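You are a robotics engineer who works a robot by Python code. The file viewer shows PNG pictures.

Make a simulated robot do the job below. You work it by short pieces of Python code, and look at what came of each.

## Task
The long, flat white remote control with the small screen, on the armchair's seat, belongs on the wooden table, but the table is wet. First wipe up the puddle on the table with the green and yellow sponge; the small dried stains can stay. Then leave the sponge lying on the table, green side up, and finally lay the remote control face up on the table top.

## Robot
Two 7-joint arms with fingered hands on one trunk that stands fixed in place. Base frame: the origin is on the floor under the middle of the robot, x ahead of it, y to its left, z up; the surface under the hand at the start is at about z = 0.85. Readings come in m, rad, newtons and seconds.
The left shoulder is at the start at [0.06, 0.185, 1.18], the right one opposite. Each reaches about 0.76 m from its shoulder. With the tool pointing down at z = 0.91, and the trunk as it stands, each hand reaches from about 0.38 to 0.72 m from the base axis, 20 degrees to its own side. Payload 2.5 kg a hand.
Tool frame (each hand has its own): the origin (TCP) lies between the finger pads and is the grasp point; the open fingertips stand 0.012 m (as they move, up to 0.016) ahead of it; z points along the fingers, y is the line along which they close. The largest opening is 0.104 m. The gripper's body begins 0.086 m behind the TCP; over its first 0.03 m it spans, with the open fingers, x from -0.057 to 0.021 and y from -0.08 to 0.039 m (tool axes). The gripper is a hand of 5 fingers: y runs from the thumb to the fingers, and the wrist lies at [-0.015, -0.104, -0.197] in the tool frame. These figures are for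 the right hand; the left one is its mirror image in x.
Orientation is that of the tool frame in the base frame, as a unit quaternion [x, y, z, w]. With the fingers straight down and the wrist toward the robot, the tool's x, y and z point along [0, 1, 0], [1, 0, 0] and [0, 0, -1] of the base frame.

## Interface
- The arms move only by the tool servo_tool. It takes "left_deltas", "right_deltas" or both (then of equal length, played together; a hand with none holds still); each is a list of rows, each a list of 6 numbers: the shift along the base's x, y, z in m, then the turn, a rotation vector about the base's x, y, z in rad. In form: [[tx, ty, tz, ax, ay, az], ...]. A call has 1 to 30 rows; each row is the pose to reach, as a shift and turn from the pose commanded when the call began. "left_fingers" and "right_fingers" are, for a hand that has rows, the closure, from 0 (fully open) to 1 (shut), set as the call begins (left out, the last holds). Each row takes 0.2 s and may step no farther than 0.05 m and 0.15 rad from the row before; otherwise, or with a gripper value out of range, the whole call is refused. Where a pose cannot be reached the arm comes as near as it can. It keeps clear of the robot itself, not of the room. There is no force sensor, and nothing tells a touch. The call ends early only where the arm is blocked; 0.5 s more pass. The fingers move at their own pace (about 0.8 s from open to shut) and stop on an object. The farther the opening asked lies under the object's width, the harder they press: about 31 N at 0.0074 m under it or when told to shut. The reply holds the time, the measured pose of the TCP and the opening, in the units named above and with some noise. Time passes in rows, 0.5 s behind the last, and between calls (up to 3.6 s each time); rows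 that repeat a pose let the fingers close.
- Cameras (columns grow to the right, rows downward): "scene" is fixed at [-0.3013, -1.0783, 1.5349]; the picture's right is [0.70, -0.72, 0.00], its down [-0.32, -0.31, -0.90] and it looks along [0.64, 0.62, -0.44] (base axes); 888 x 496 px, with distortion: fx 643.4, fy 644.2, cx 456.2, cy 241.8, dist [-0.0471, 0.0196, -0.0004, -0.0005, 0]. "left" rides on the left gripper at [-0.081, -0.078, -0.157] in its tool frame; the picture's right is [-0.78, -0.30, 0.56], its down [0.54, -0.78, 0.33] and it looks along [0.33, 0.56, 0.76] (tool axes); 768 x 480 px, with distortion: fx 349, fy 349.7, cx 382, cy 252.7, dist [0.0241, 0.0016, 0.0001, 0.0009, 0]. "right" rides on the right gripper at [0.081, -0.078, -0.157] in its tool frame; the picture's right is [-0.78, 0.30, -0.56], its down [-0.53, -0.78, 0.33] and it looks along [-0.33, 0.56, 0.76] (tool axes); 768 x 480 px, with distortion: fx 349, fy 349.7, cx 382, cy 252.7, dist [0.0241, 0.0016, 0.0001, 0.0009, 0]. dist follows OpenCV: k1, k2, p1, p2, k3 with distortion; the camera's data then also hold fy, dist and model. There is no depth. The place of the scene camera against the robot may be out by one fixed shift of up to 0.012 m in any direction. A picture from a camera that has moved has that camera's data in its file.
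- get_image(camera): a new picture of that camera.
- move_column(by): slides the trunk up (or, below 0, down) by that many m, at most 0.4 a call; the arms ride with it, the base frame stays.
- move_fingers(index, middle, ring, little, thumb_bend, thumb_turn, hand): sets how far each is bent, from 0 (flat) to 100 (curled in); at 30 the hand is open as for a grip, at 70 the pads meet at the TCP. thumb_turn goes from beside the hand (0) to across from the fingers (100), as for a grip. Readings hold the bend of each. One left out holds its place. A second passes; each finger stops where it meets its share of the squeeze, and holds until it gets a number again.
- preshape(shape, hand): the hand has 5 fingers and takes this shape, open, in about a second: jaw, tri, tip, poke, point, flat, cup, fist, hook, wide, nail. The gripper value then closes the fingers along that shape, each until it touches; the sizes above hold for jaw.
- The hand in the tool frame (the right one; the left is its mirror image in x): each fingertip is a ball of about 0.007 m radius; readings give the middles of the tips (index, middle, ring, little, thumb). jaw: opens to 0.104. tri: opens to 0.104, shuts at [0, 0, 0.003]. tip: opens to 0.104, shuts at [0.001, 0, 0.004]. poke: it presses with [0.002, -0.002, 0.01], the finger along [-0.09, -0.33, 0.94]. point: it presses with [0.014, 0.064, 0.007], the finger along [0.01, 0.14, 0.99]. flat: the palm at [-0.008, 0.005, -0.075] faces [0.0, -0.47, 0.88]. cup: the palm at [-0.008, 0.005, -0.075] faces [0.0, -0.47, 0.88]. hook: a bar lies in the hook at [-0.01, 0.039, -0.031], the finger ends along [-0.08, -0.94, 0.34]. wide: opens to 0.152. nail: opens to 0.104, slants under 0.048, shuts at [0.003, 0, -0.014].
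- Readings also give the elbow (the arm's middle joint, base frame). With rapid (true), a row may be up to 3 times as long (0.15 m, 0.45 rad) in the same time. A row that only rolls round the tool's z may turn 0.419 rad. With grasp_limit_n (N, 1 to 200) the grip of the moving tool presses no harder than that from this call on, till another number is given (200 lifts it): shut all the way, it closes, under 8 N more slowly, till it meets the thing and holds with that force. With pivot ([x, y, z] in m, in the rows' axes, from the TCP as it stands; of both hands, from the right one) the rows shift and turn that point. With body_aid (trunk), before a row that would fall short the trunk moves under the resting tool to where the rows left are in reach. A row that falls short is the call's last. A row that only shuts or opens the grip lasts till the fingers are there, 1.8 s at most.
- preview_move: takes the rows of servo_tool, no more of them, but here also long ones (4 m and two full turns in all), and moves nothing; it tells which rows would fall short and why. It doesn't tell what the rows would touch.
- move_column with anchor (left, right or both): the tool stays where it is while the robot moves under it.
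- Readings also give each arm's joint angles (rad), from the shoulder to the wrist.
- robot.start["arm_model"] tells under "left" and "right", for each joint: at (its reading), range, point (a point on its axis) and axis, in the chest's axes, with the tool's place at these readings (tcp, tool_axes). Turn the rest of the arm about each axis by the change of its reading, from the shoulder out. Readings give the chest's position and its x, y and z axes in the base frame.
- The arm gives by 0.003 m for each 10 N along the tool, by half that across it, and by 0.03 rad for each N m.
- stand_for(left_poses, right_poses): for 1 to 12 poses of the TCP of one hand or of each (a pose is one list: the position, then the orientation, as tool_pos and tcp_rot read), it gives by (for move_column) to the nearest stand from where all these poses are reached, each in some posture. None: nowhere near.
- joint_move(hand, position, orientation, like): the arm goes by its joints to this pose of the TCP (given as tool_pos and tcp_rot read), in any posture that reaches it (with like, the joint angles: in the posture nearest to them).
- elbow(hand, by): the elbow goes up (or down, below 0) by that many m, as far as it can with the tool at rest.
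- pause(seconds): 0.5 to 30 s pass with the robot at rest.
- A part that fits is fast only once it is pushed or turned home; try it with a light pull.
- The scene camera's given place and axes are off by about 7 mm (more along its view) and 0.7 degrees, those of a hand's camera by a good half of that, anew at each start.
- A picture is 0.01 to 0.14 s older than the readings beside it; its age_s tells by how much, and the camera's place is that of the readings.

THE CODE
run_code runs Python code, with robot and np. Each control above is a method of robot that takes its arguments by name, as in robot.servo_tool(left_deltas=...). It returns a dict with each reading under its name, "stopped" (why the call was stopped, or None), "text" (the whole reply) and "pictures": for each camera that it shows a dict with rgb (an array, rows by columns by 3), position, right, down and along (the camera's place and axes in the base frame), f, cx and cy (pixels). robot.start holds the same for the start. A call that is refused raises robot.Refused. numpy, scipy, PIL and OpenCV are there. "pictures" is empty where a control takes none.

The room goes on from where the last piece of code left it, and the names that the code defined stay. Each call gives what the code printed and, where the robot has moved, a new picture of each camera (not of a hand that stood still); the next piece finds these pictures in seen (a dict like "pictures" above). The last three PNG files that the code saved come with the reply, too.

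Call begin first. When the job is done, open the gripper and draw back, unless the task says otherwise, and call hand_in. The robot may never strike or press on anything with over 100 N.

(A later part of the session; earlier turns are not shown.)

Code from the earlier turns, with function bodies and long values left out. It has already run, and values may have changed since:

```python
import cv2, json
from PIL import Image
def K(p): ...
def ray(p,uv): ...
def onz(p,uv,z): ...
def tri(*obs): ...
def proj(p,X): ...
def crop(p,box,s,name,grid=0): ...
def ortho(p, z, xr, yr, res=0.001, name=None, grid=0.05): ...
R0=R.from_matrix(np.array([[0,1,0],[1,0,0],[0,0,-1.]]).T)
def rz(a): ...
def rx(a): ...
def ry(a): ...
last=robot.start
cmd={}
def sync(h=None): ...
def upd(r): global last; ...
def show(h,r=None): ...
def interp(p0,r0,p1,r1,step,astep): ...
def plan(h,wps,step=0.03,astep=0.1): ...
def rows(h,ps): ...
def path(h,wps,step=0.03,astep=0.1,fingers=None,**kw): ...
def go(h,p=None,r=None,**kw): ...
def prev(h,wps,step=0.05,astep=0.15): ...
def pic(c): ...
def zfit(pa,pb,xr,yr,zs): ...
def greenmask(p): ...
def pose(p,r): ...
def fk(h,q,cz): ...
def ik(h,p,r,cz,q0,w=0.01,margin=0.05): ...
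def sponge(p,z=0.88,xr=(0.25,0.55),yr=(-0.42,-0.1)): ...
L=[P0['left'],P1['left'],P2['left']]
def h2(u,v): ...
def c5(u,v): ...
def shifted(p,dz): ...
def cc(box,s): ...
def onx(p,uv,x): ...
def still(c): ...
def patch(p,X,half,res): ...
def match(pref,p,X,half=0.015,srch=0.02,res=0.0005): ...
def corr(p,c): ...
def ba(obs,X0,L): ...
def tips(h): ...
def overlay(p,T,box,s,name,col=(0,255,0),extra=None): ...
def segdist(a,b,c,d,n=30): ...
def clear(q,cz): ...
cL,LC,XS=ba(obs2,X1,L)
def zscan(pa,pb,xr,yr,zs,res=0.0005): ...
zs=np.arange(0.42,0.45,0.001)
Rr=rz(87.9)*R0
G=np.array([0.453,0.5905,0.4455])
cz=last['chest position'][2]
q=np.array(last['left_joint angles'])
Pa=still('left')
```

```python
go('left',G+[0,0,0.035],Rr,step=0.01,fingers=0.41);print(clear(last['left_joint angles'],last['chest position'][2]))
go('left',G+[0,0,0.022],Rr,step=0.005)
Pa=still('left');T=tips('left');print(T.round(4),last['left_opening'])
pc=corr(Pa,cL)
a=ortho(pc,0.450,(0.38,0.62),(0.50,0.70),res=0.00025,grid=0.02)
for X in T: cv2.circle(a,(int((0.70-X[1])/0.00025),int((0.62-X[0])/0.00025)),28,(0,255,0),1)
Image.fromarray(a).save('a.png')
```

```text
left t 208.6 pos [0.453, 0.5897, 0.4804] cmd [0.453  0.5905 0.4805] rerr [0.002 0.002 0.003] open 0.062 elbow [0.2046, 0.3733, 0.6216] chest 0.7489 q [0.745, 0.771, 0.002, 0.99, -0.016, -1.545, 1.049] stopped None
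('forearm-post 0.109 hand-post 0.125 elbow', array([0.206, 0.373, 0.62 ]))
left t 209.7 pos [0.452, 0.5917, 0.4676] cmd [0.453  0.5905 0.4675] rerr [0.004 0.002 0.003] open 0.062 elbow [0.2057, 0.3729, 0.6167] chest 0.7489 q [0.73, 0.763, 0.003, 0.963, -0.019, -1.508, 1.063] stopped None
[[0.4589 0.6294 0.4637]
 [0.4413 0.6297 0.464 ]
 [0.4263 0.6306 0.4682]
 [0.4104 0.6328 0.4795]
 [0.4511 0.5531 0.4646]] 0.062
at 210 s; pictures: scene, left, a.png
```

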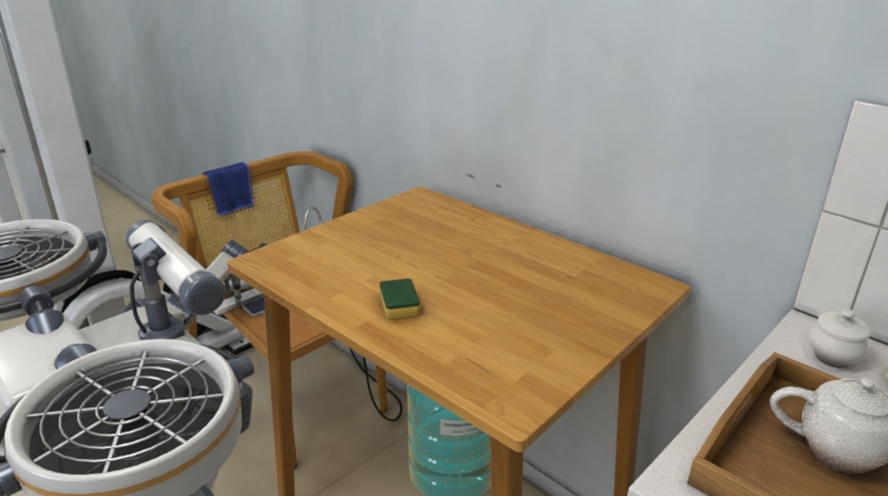

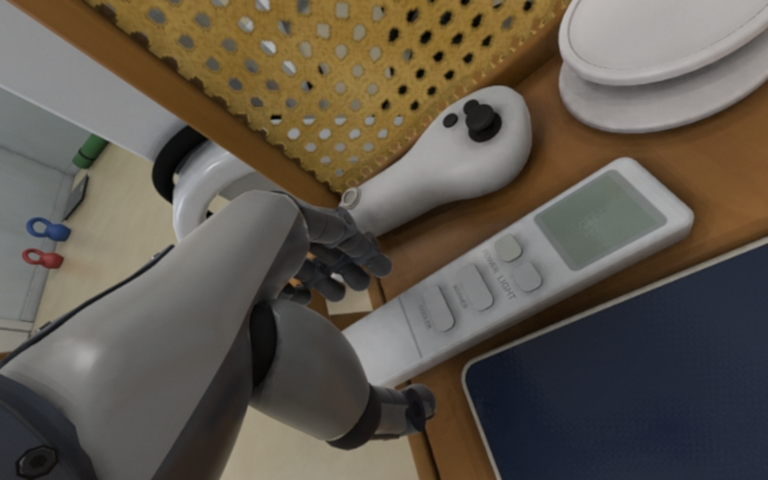

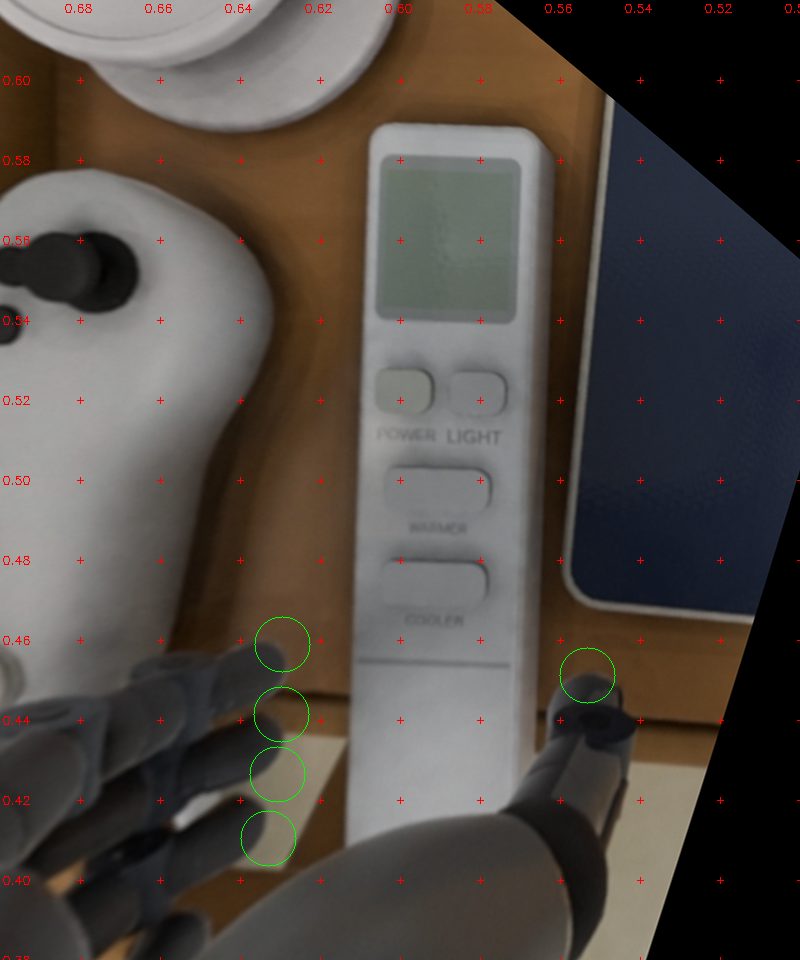

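```python
G=np.array([0.4545,0.5900,0.4455])
go('left',G,Rr,step=0.004)
Pa=still('left');T=tips('left');print(T.round(4),last['left_opening']);show('left')
crop(Pa,(280,170,560,480),4,'a.png')
```

```text
left t 211.6 pos [0.4539, 0.5882, 0.4438] cmd [0.4545 0.59   0.4455] rerr [0.002 0.002 0.003] open 0.062 elbow [0.2051, 0.3677, 0.613] chest 0.7489 q [0.712, 0.74, 0.0, 0.918, -0.03, -1.45, 1.089] stopped None
[[0.461  0.626  0.4405]
 [0.4434 0.6263 0.4408]
 [0.4284 0.6272 0.445 ]
 [0.4125 0.6294 0.4563]
 [0.4532 0.5497 0.4414]] 0.062
left t 212.1 pos [0.4541, 0.5882, 0.4442] cmd [0.4545 0.59   0.4455] rerr [0.004 0.002 0.003] open 0.062 elbow [0.2051, 0.3677, 0.613] chest 0.7489 q [0.712, 0.74, 0.0, 0.92, -0.03, -1.45, 1.089] stopped None
at 212 s; pictures: scene, left, a.png
```

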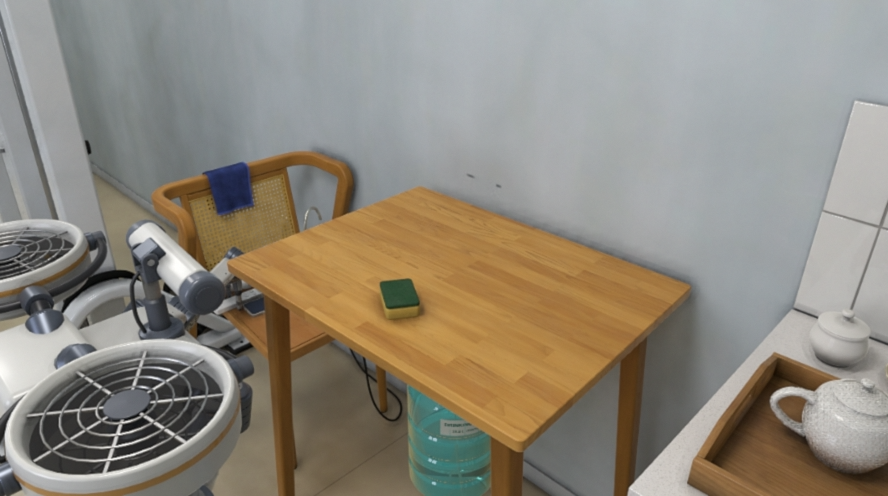

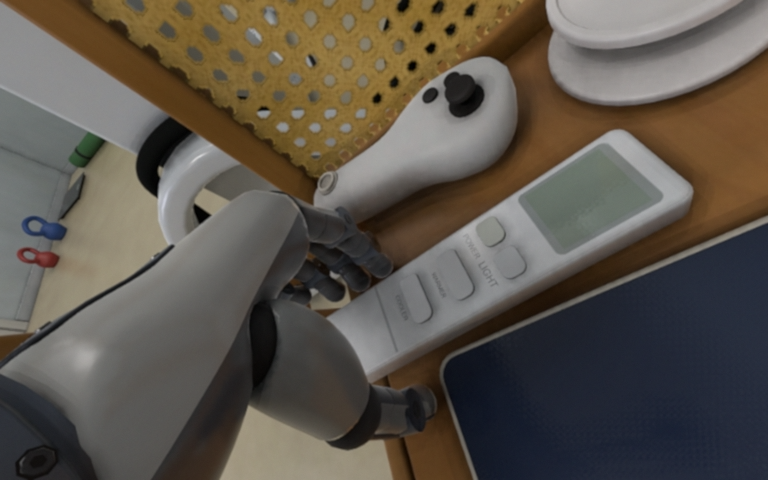

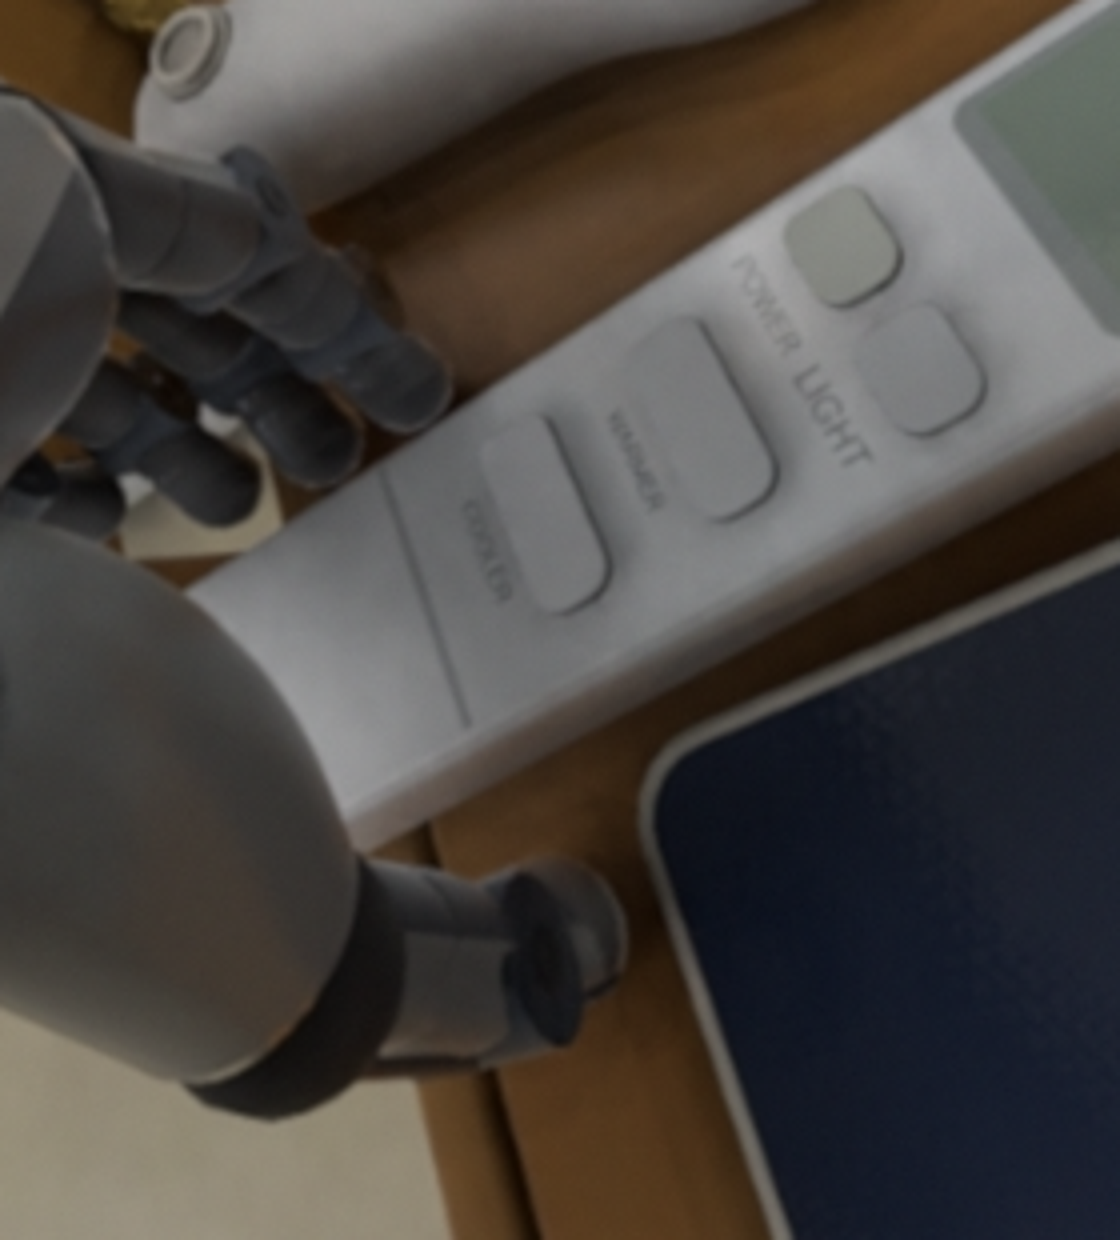

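```python
G=np.array([0.4545,0.5915,0.446])
go('left',G,Rr,step=0.002)
for f in [0.52,0.61]:
    path('left',[(None,None)]*4,fingers=f,grasp_limit_n=22);print(last['left_fingertips'],last['left_bend'])
Pa=still('left');crop(Pa,(280,100,720,480),3,'a.png')
```

```text
left t 212.7 pos [0.4544, 0.591, 0.446] cmd [0.4545 0.5915 0.446 ] rerr [ 0.004 -0.     0.003] open 0.062 elbow [0.206, 0.3716, 0.6133] chest 0.7489 q [0.719, 0.744, 0.0, 0.908, -0.03, -1.443, 1.084] stopped None
left t 214.1 pos [0.4543, 0.5909, 0.4457] cmd [0.4545 0.5915 0.446 ] rerr [0.004 0.002 0.003] open 0.0494 elbow [0.206, 0.3716, 0.6133] chest 0.7489 q [0.719, 0.744, 0.0, 0.908, -0.03, -1.443, 1.084] stopped None
[[-0.0055, 0.0323, 0.0047], [0.0111, 0.032, 0.004], [0.0266, 0.0328, 0.0002], [0.0426, 0.0347, -0.0124], [-0.0005, -0.0331, 0.0029]] [51.0, 51.0, 51.0, 51.0, 51.0, 100.0]
left t 215.8 pos [0.4543, 0.5911, 0.4462] cmd [0.4545 0.5915 0.446 ] rerr [ 0.002 -0.     0.003] open 0.0395 elbow [0.206, 0.3716, 0.6133] chest 0.7489 q [0.719, 0.744, 0.0, 0.908, -0.03, -1.445, 1.084] stopped None
[[-0.0067, 0.0275, 0.0044], [0.0116, 0.0282, 0.0045], [0.0265, 0.0278, 0.0], [0.042, 0.0251, -0.012], [-0.0002, -0.0278, 0.0028]] [54.0, 54.0, 55.0, 58.0, 56.0, 100.0]
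at 216 s; pictures: scene, left, a.png
```

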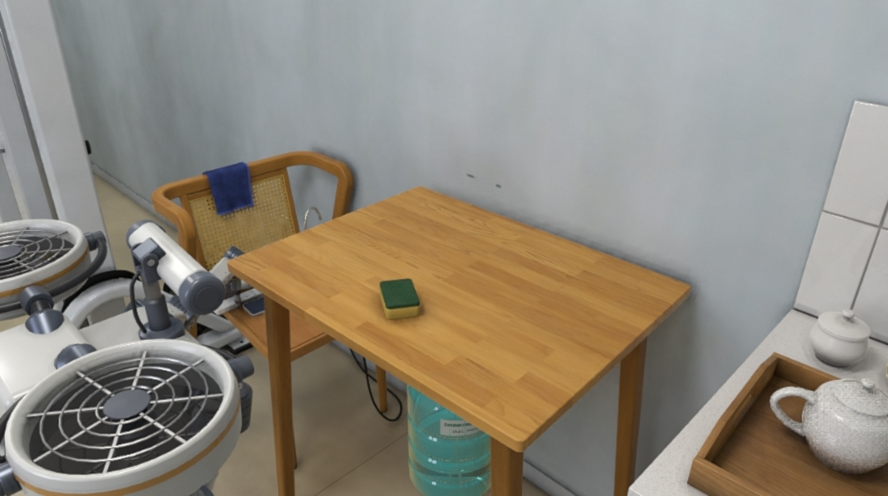

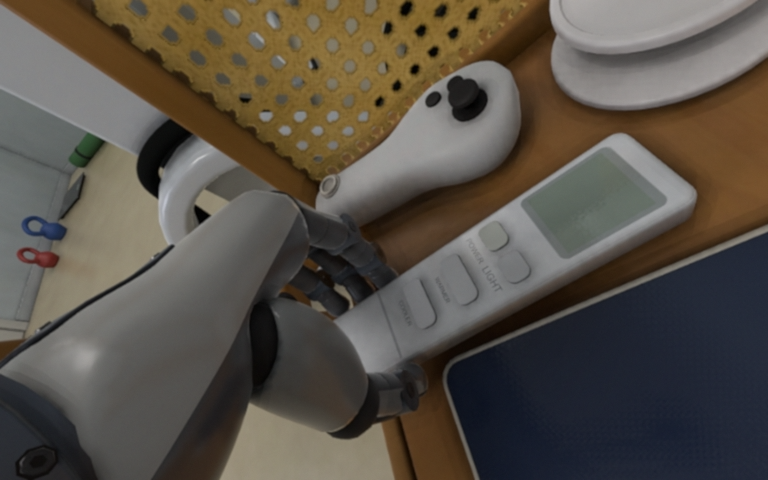

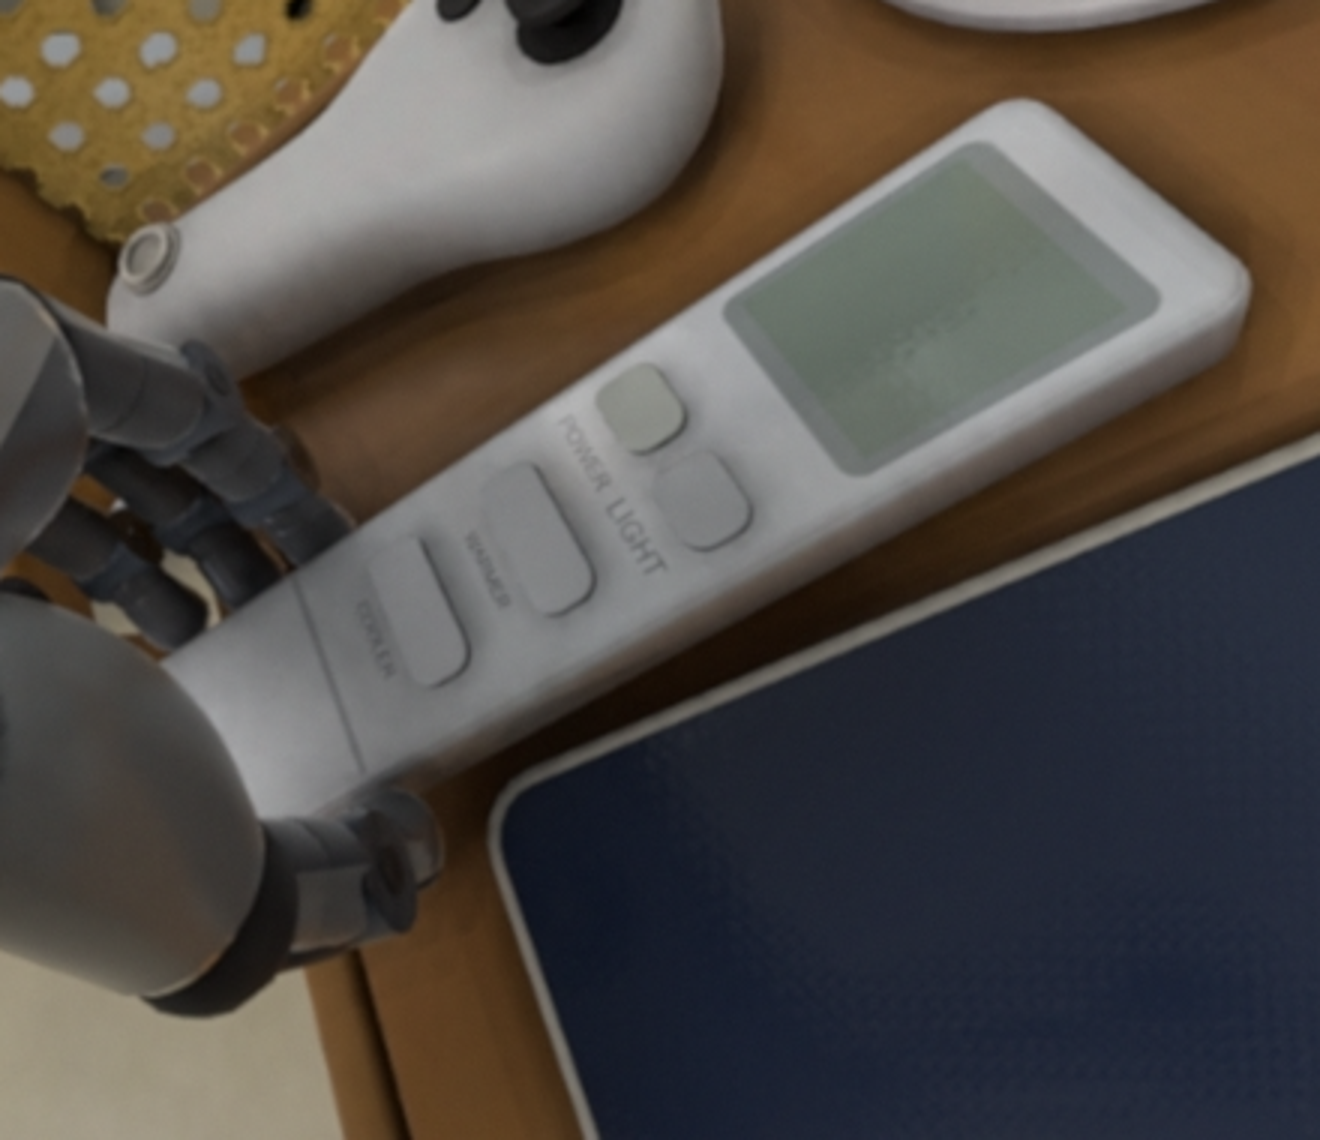

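```python
path('left',[(None,None)]*5,fingers=0.70,grasp_limit_n=22);print(last['left_fingertips'],last['left_bend'])
Pg0=still('left')
go('left',G+[0,0,0.01],Rr,step=0.003);print(last['left_fingertips'],last['left_bend'])
Pg1=still('left')
Image.fromarray(np.hstack([Pg0['rgb'][80:460,280:740],Pg1['rgb'][80:460,280:740]])).resize((1840,760),Image.BICUBIC).save('a.png')
```

```text
left t 218.0 pos [0.4542, 0.591, 0.4458] cmd [0.4545 0.5915 0.446 ] rerr [0.004 0.002 0.003] open 0.0353 elbow [0.206, 0.3716, 0.6133] chest 0.7489 q [0.719, 0.744, 0.0, 0.909, -0.031, -1.445, 1.086] stopped None
[[-0.0044, 0.0268, 0.0042], [0.0106, 0.0269, 0.0037], [0.0281, 0.026, 0.0004], [0.0421, 0.0226, -0.012], [-0.001, -0.0249, 0.0026]] [54.0, 55.0, 56.0, 60.0, 57.0, 100.0]
left t 219.7 pos [0.4545, 0.5904, 0.455] cmd [0.4545 0.5915 0.456 ] rerr [0.004 0.002 0.003] open 0.0354 elbow [0.2083, 0.3667, 0.6142] chest 0.7489 q [0.728, 0.75, 0.002, 0.929, -0.028, -1.473, 1.073] stopped None
[[-0.0066, 0.0271, 0.0041], [0.0106, 0.0269, 0.0037], [0.0276, 0.0272, 0.0004], [0.0421, 0.0226, -0.012], [-0.0002, -0.0247, 0.0029]] [55.0, 55.0, 55.0, 60.0, 56.0, 100.0]
at 220 s; pictures: scene, left, a.png
```

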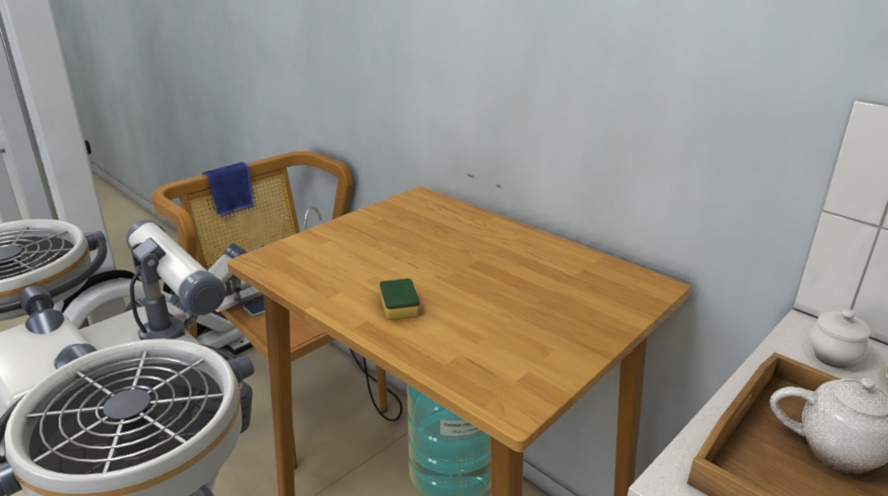

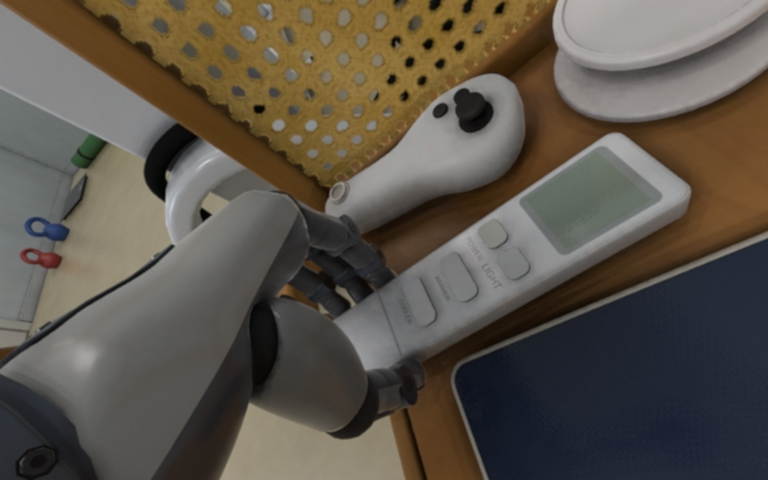

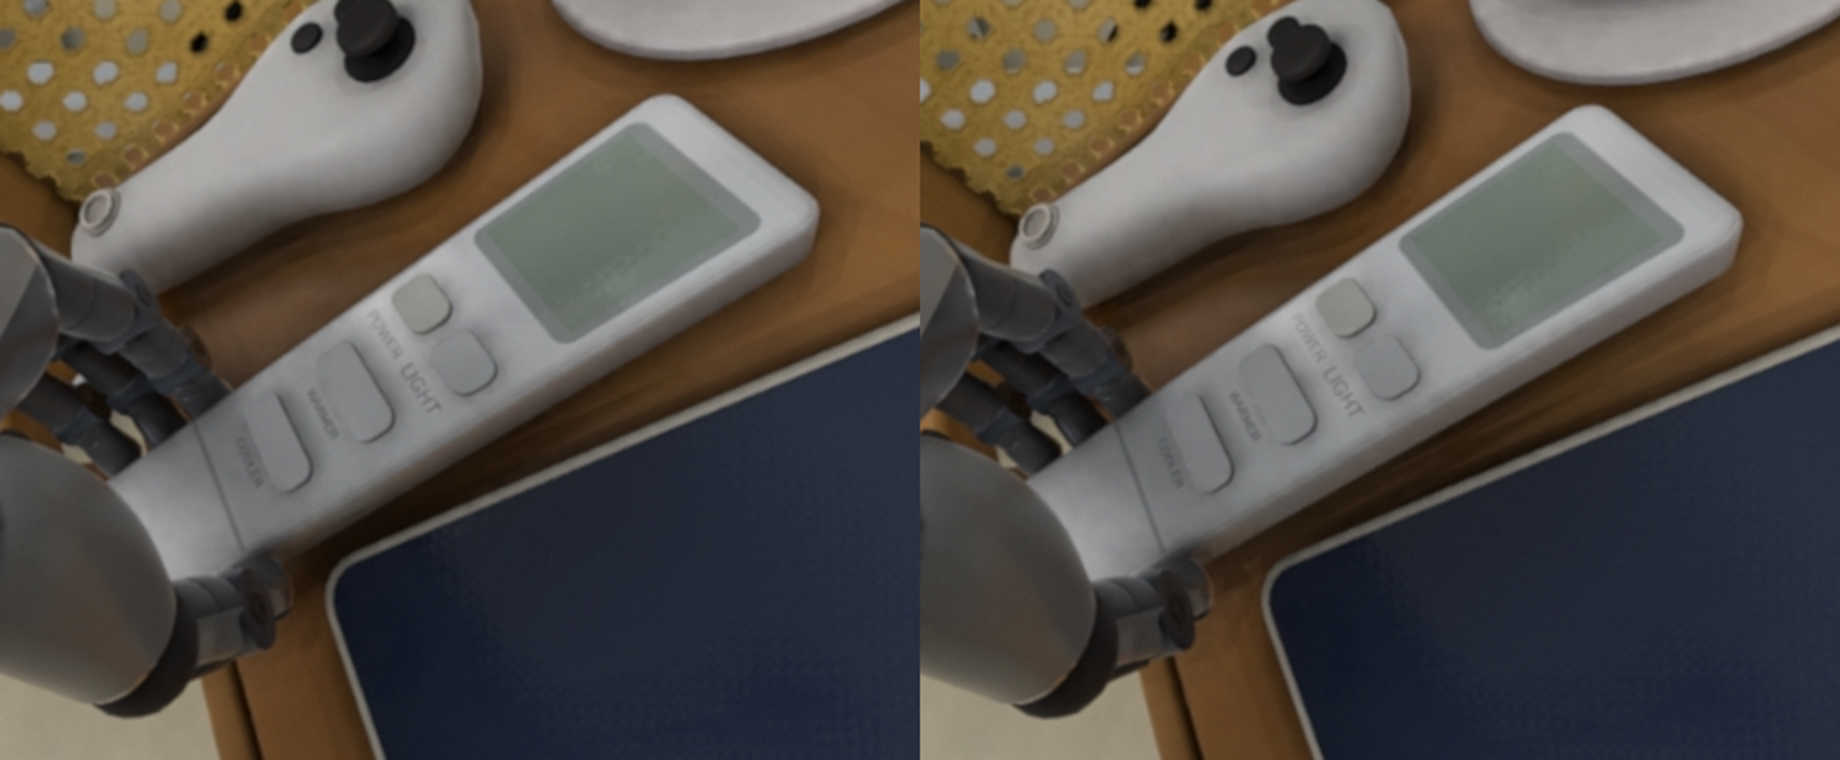

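```python
def shift_of(pa,pb,box=(520,140,680,260)):
    x0,y0,x1,y1=box
    ga=cv2.cvtColor(pa['rgb'],cv2.COLOR_RGB2GRAY).astype('f4');gb=cv2.cvtColor(pb['rgb'],cv2.COLOR_RGB2GRAY).astype('f4')
    out=[]
    for (u,v,h) in [(566,246,14),(492,235,16),(418,300,20)]:
        t=ga[v-h:v+h,u-h:u+h];s=gb[v-h-25:v+h+25,u-h-25:u+h+25]
        m=cv2.matchTemplate(s,t,cv2.TM_CCOEFF_NORMED);_,val,_,l=cv2.minMaxLoc(m);out.append((l[0]-25,l[1]-25,round(val,2)))
    return out
go('left',G+[0,0,0.035],Rr,step=0.005);print(clear(last['left_joint angles'],last['chest position'][2]))
upd(robot.pause(seconds=2));Pg2=still('left');print(shift_of(Pg1,Pg2),last['left_opening'])
if max(abs(v) for s in shift_of(Pg1,Pg2) for v in s[:2])<4:
    path('left',[((0.452,0.55,0.495),Rr),((0.445,0.48,0.50),Rr)],step=0.008);print(clear(last['left_joint angles'],last['chest position'][2]))
    Pg3=still('left');print(shift_of(Pg1,Pg3),last['left_opening'])
```

```text
left t 221.6 pos [0.4564, 0.5915, 0.4801] cmd [0.4545 0.5915 0.481 ] rerr [-0.004 -0.002  0.001] open 0.0354 elbow [0.2083, 0.3742, 0.6239] chest 0.7489 q [0.764, 0.768, 0.005, 0.965, -0.023, -1.532, 1.04] stopped None
('forearm-post 0.107 hand-post 0.124 elbow', array([0.209, 0.373, 0.623]))
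[(0, 0, 0.99), (0, 0, 0.95), (0, 0, 0.97)] 0.0354
left t 227.4 pos [0.4454, 0.4782, 0.4989] cmd [0.445 0.48  0.5  ] rerr [-0.002 -0.002  0.003] open 0.0354 elbow [0.1953, 0.3484, 0.5804] chest 0.7489 q [0.579, 0.653, 0.01, 1.494, -0.072, -1.925, 1.169] stopped None
('forearm-post 0.184 hand-post 0.175 elbow', array([0.194, 0.349, 0.58 ]))
[(1, 0, 0.94), (0, 0, 0.86), (0, 0, 0.89)] 0.0354
at 228 s; pictures: scene, left
```

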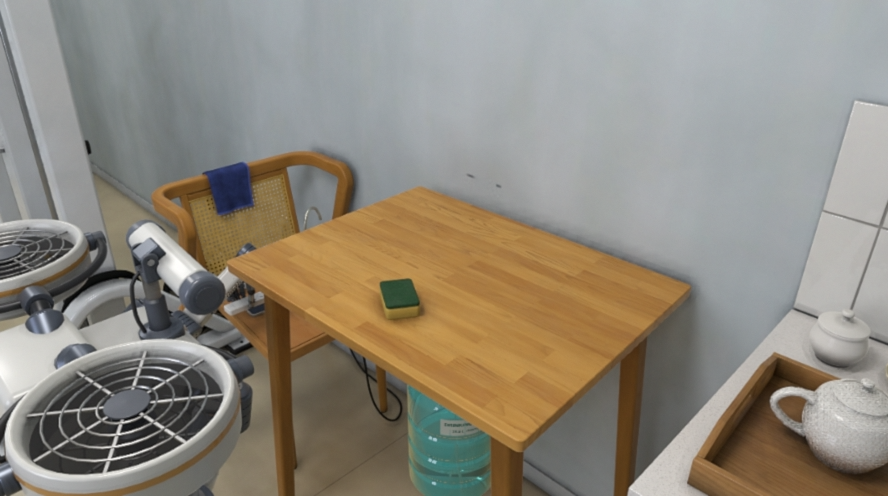

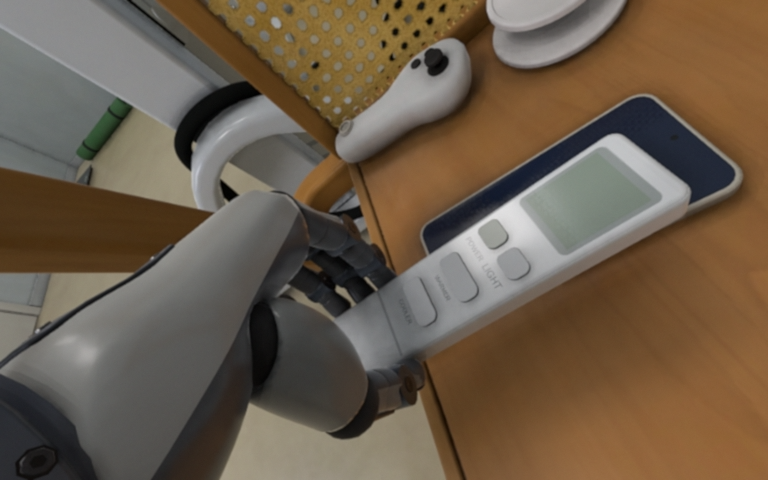

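```python
for by in [0.1,0.2,0.25]:
    upd(robot.move_column(by=by));sync();show('left')
    Pa=still('left');sh=shift_of(Pg1,Pa);print(sh,last['left_opening'])
    if last['stopped'] or max(abs(v) for s in sh for v in s[:2])>4: break
```

```text
left t 229.7 pos [0.4452, 0.4798, 0.5981] cmd [0.4452 0.4798 0.5981] rerr [0. 0. 0.] open 0.0354 elbow [0.193, 0.3543, 0.6799] chest 0.8486 q [0.579, 0.663, 0.002, 1.491, -0.058, -1.925, 1.176] stopped None
[(2, 1, 0.96), (1, 1, 0.87), (1, 0, 0.88)] 0.0354
left t 233.2 pos [0.446, 0.4783, 0.7992] cmd [0.446  0.4783 0.7992] rerr [0. 0. 0.] open 0.0353 elbow [0.1933, 0.3529, 0.8819] chest 1.0486 q [0.581, 0.661, 0.002, 1.489, -0.058, -1.923, 1.176] stopped None
[(2, 2, 0.97), (2, 1, 0.89), (1, 1, 0.87)] 0.0353
left t 237.3 pos [0.4442, 0.4804, 1.0477] cmd [0.4442 0.4804 1.0477] rerr [0. 0. 0.] open 0.0357 elbow [0.1927, 0.3492, 1.1314] chest 1.2984 q [0.578, 0.663, 0.002, 1.492, -0.056, -1.925, 1.178] stopped None
[(-1, -6, 0.97), (-1, -3, 0.93), (1, -1, 0.89)] 0.0359
at 238 s; pictures: scene, right, left
```

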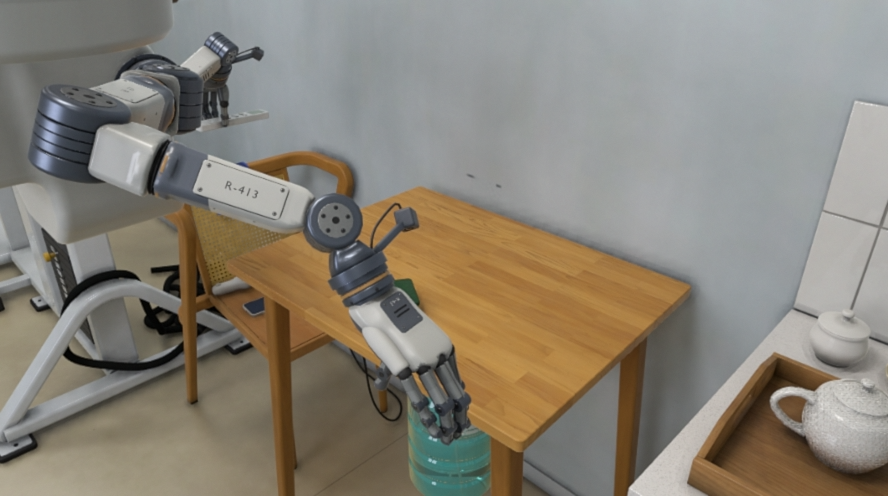

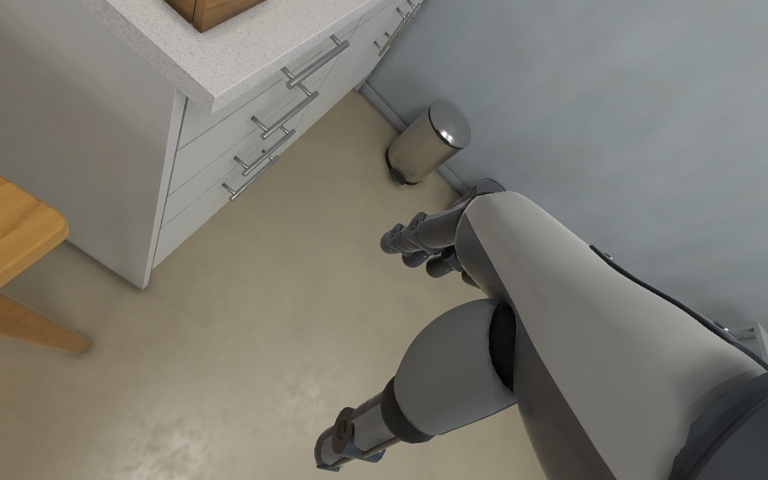

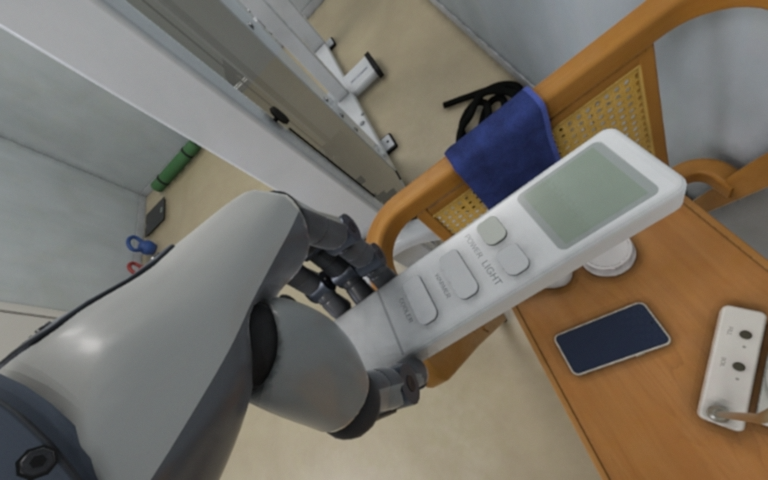

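```python
Pc=Pa
print(last['left_fingertips'],last['left_bend'])
Rp=rz(-5)*R0
wp=[((0.47,0.40,1.0),rz(55)*R0),((0.51,0.2,0.94),rz(10)*R0),((0.52,0.0,0.915),Rp)]
prev('left',wp+[((0.52,0.0,0.865),Rp)],step=0.04,astep=0.12)
q=np.array(last['left_joint angles']);cz=last['chest position'][2]
for p,r in plan('left',wp+[((0.52,0.0,0.865),Rp)],0.08,0.3):
    q,e1,e2=ik('left',p,r,cz,q);print(p.round(2),q.round(2),round(e1,4),fk('left',q,cz)[2][3].round(2))
```

```text
[[-0.0057, 0.027, 0.0035], [0.0106, 0.0269, 0.0037], [0.0269, 0.0253, -0.0002], [0.0421, 0.0226, -0.012], [-0.0019, -0.0254, 0.0031]] [55.0, 55.0, 56.0, 60.0, 56.0, 100.0]
every row is in reach
left fingertips at the last pose, as now bent (base frame): [[0.547, -0.009, 0.863], [0.549, 0.008, 0.863], [0.549, 0.024, 0.867], [0.548, 0.039, 0.879], [0.496, 0.0, 0.863]]
[0.46 0.44 1.02] [ 0.45  0.65 -0.02  1.63  0.03 -1.81  1.07] 0.0 [0.17 0.35 1.11]
[0.47 0.4  1.  ] [ 0.36  0.64 -0.06  1.71  0.12 -1.66  0.95] 0.0 [0.16 0.35 1.1 ]
[0.48 0.33 0.98] [ 0.34  0.59 -0.17  1.77  0.15 -1.57  0.86] 0.0 [0.15 0.33 1.09]
[0.5  0.27 0.96] [ 0.35  0.53 -0.29  1.76  0.18 -1.45  0.75] 0.0 [0.16 0.32 1.08]
[0.51 0.2  0.94] [ 0.39  0.46 -0.42  1.7   0.21 -1.33  0.61] 0.0 [0.17 0.3  1.08]
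[0.51 0.13 0.93] [ 0.44  0.33 -0.53  1.65  0.13 -1.33  0.63] 0.0 [0.19 0.26 1.07]
[0.52 0.07 0.92] [ 0.49  0.2  -0.63  1.54  0.07 -1.3   0.63] 0.0 [0.2  0.23 1.07]
[ 0.52 -0.    0.92] [ 0.55  0.05 -0.71  1.38  0.02 -1.25  0.64] 0.0 [0.22 0.19 1.08]
[0.52 0.   0.86] [ 0.52  0.03 -0.73  1.22 -0.02 -1.07  0.67] 0.0 [0.21 0.18 1.07]
at 238 s; pictures: scene
```

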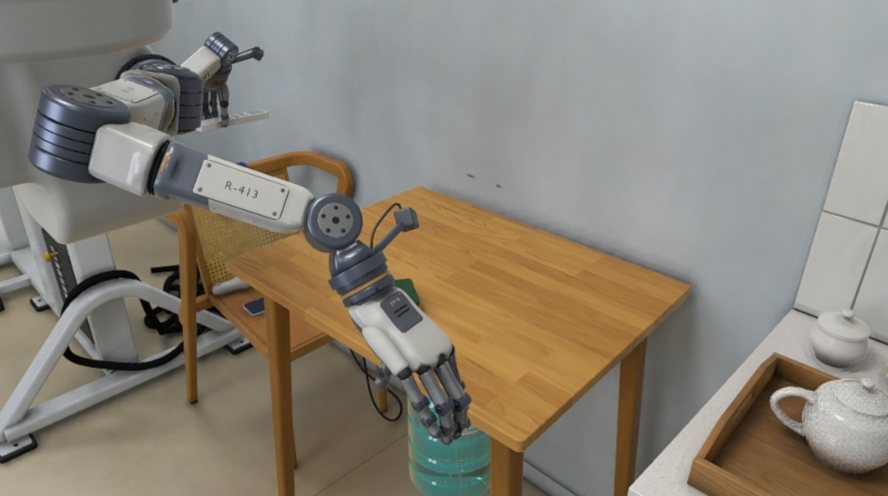

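```python
path('left',wp[:2]+[((0.515,0.09,0.93),rz(2)*R0)],step=0.016,astep=0.06)
Ta=still('left');print(shift_of(Pg1,Ta),last['left_opening'])
go('left',(0.52,0.0,0.90),Rp,step=0.012,astep=0.05)
Tb=still('left');print(shift_of(Pg1,Tb),last['left_opening'])
zs=np.arange(0.84,0.87,0.001)
A_,B_=corr(Ta,cL),corr(Tb,cL)
for xr,yr in [((0.62,0.72),(-0.07,0.03)),((0.70,0.82),(-0.08,0.06)),((0.40,0.45),(-0.16,-0.06))]:
    print(zscan(A_,B_,xr,yr,zs),zscan(corr(L[0],cL),B_,xr,yr,zs))
Image.fromarray(np.hstack([ortho(A_,0.855,(0.3,0.9),(-0.3,0.2)),ortho(B_,0.855,(0.3,0.9),(-0.3,0.2))])).save('a.png')
```

```text
left t 244.9 pos [0.5168, 0.0903, 0.9317] cmd [0.515 0.09  0.93 ] rerr [ 0.003 -0.006 -0.001] open 0.0359 elbow [0.1911, 0.2371, 1.0688] chest 1.2989 q [0.469, 0.236, -0.581, 1.597, 0.077, -1.332, 0.625] stopped None
[(2, 3, 0.95), (1, 2, 0.83), (1, 2, 0.91)] 0.0359
left t 247.5 pos [0.5216, 0.0004, 0.9003] cmd [0.52 0.   0.9 ] rerr [ 0.003 -0.003  0.001] open 0.0355 elbow [0.2194, 0.1901, 1.0787] chest 1.2986 q [0.571, 0.07, -0.768, 1.335, 0.035, -1.197, 0.689] stopped None
[(1, 2, 0.94), (1, 2, 0.85), (1, 1, 0.91)] 0.0353
(0.853, np.float64(0.47)) (0.856, np.float64(0.51))
(0.841, np.float64(0.68)) (0.855, np.float64(0.82))
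numpy/lib/_function_base_impl.py:3065: RuntimeWarning: invalid value encountered in divide
  c /= stddev[:, None]
numpy/lib/_function_base_impl.py:3066: RuntimeWarning: invalid value encountered in divide
  c /= stddev[None, :]
(0.84, np.float64(nan)) (0.84, np.float64(nan))
at 248 s; pictures: scene, left, a.png
```

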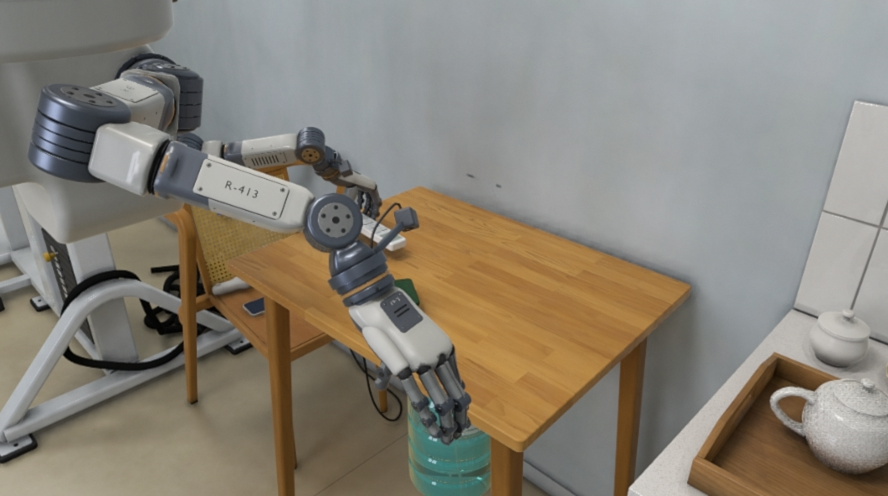

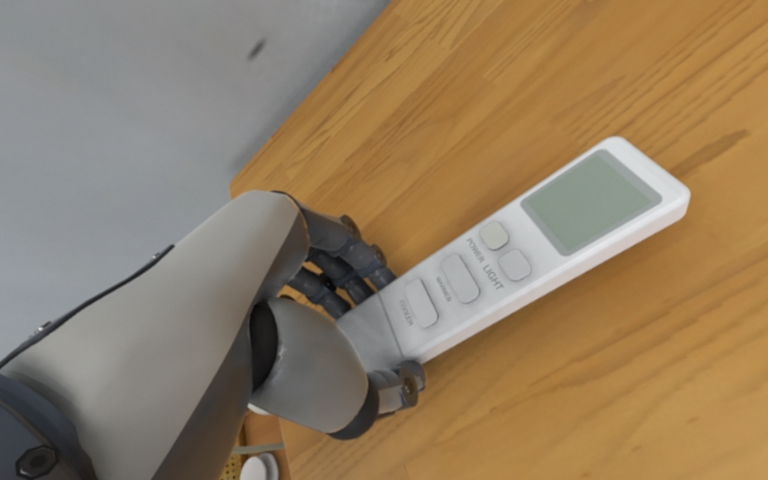

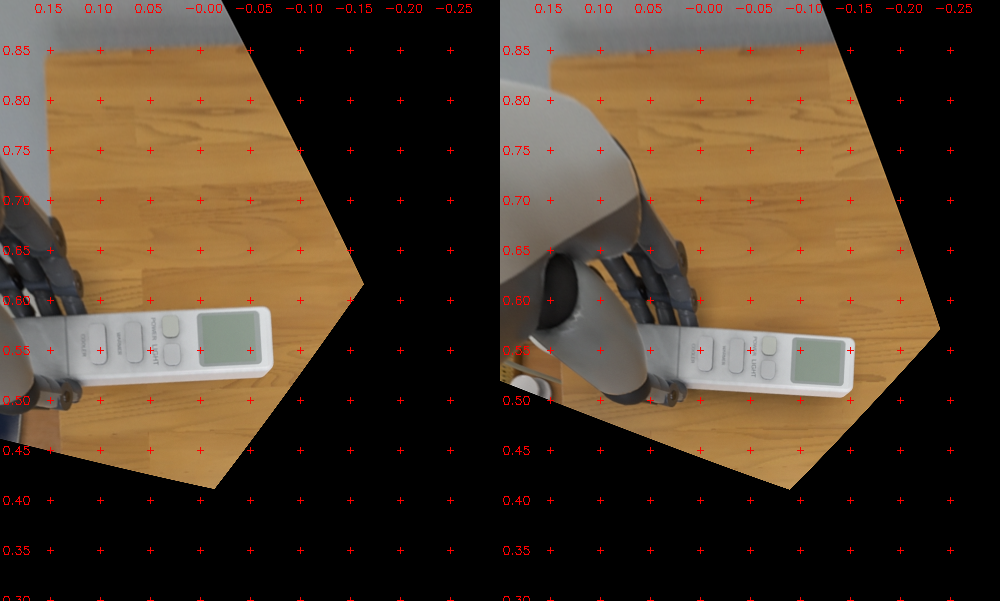

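```python
print('as it lay on the seat',shift_of(Pg1,Pg0))
go('left',(0.52,0.0,0.878),Rp,step=0.005)
for z in [0.875,0.873,0.871,0.869]:
    go('left',(0.52,0.0,z),Rp,step=0.002)
    Pa=still('left');print('   ->',z,last['left_tool_pos'],shift_of(Pg1,Pa),last['left_opening'])
```

```text
as it lay on the seat [(-2, -3, 0.99), (-2, -2, 0.97), (-1, -1, 0.97)]
left t 249.3 pos [0.5221, -0.0011, 0.8788] cmd [0.52  0.    0.878] rerr [-0.    -0.003  0.001] open 0.0355 elbow [0.2136, 0.186, 1.0771] chest 1.2986 q [0.553, 0.059, -0.775, 1.262, 0.016, -1.117, 0.703] stopped None
left t 250.0 pos [0.5208, -0.0006, 0.8761] cmd [0.52  0.    0.875] rerr [-0.    -0.003  0.001] open 0.0355 elbow [0.2128, 0.1851, 1.0776] chest 1.2986 q [0.552, 0.058, -0.777, 1.253, 0.012, -1.11, 0.705] stopped None
   -> 0.875 [0.5206, -0.0008, 0.8761] [(3, 3, 0.94), (3, 2, 0.84), (2, 1, 0.9)] 0.0355
left t 251.0 pos [0.5209, -0.0005, 0.8747] cmd [0.52  0.    0.873] rerr [-0.    -0.003  0.001] open 0.0355 elbow [0.2128, 0.1851, 1.0776] chest 1.2986 q [0.552, 0.056, -0.777, 1.248, 0.01, -1.105, 0.705] stopped None
   -> 0.873 [0.5209, -0.0006, 0.8742] [(3, 3, 0.94), (3, 2, 0.84), (2, 1, 0.91)] 0.0355
left t 252.1 pos [0.5208, -0.0002, 0.8724] cmd [0.52  0.    0.871] rerr [-0.    -0.003  0.001] open 0.0355 elbow [0.2124, 0.1873, 1.0773] chest 1.2986 q [0.55, 0.054, -0.777, 1.237, 0.009, -1.094, 0.707] stopped None
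   -> 0.871 [0.5207, -0.0004, 0.8725] [(3, 3, 0.94), (3, 2, 0.85), (2, 1, 0.9)] 0.0355
left t 253.2 pos [0.5205, -0.0007, 0.8698] cmd [0.52  0.    0.869] rerr [-0.    -0.003  0.001] open 0.0355 elbow [0.2152, 0.1826, 1.0746] chest 1.2986 q [0.548, 0.052, -0.778, 1.232, 0.005, -1.087, 0.709] stopped None
   -> 0.869 [0.5204, -0.0008, 0.8697] [(2, 2, 0.94), (2, 1, 0.85), (2, 2, 0.92)] 0.0355
at 254 s; pictures: scene, left
```

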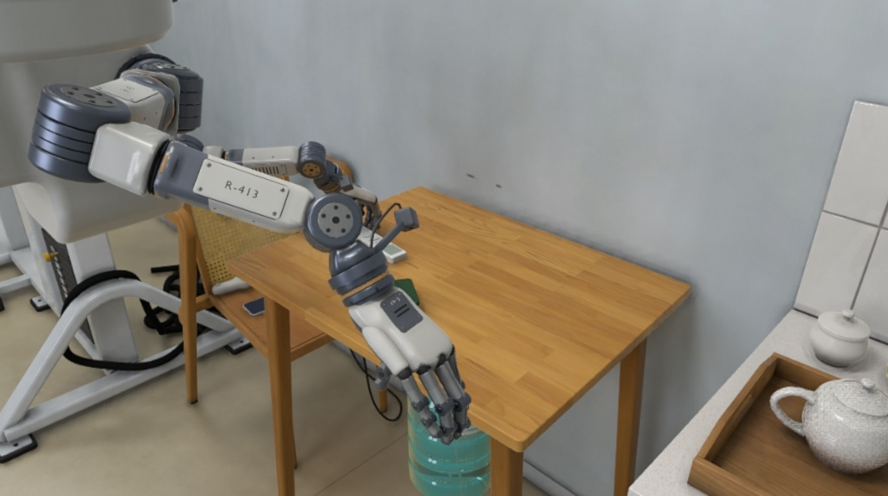

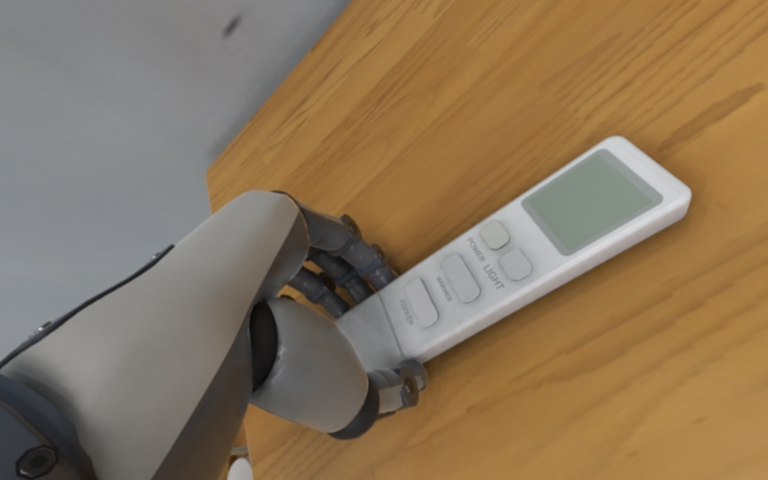

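```python
for z in [0.867,0.8655,0.864]:
    go('left',(0.52,0.0,z),Rp,step=0.002)
    Pa=still('left');sh=shift_of(Pg1,Pa);print('   ->',z,last['left_tool_pos'],sh,last['left_opening'])
    if sh[0][1]<=-2 or last['left_tool_pos'][2]-z>0.0025: break
```

```text
left t 254.4 pos [0.5202, -0.0007, 0.8691] cmd [0.52  0.    0.867] rerr [-0.002 -0.004  0.004] open 0.0355 elbow [0.2152, 0.1826, 1.0746] chest 1.2986 q [0.548, 0.051, -0.778, 1.223, 0.003, -1.08, 0.71] stopped None
   -> 0.867 [0.5201, -0.0008, 0.869] [(2, 1, 0.94), (1, 1, 0.86), (1, 1, 0.91)] 0.0355
left t 255.3 pos [0.5204, -0.0008, 0.8668] cmd [0.52   0.     0.8655] rerr [-0.002 -0.004  0.004] open 0.0355 elbow [0.2152, 0.1826, 1.0746] chest 1.2986 q [0.546, 0.051, -0.778, 1.218, 0.003, -1.075, 0.71] stopped None
   -> 0.8655 [0.5203, -0.0009, 0.8667] [(1, 1, 0.94), (1, 1, 0.84), (0, 0, 0.9)] 0.036
left t 256.4 pos [0.5212, -0.001, 0.8661] cmd [0.52  0.    0.864] rerr [-0.002 -0.004  0.004] open 0.0357 elbow [0.2144, 0.1826, 1.0773] chest 1.2986 q [0.546, 0.049, -0.78, 1.215, 0.002, -1.07, 0.712] stopped None
   -> 0.864 [0.5211, -0.001, 0.8661] [(0, 0, 0.94), (-1, 0, 0.84), (0, 1, 0.91)] 0.0358
at 257 s; pictures: scene, left
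```

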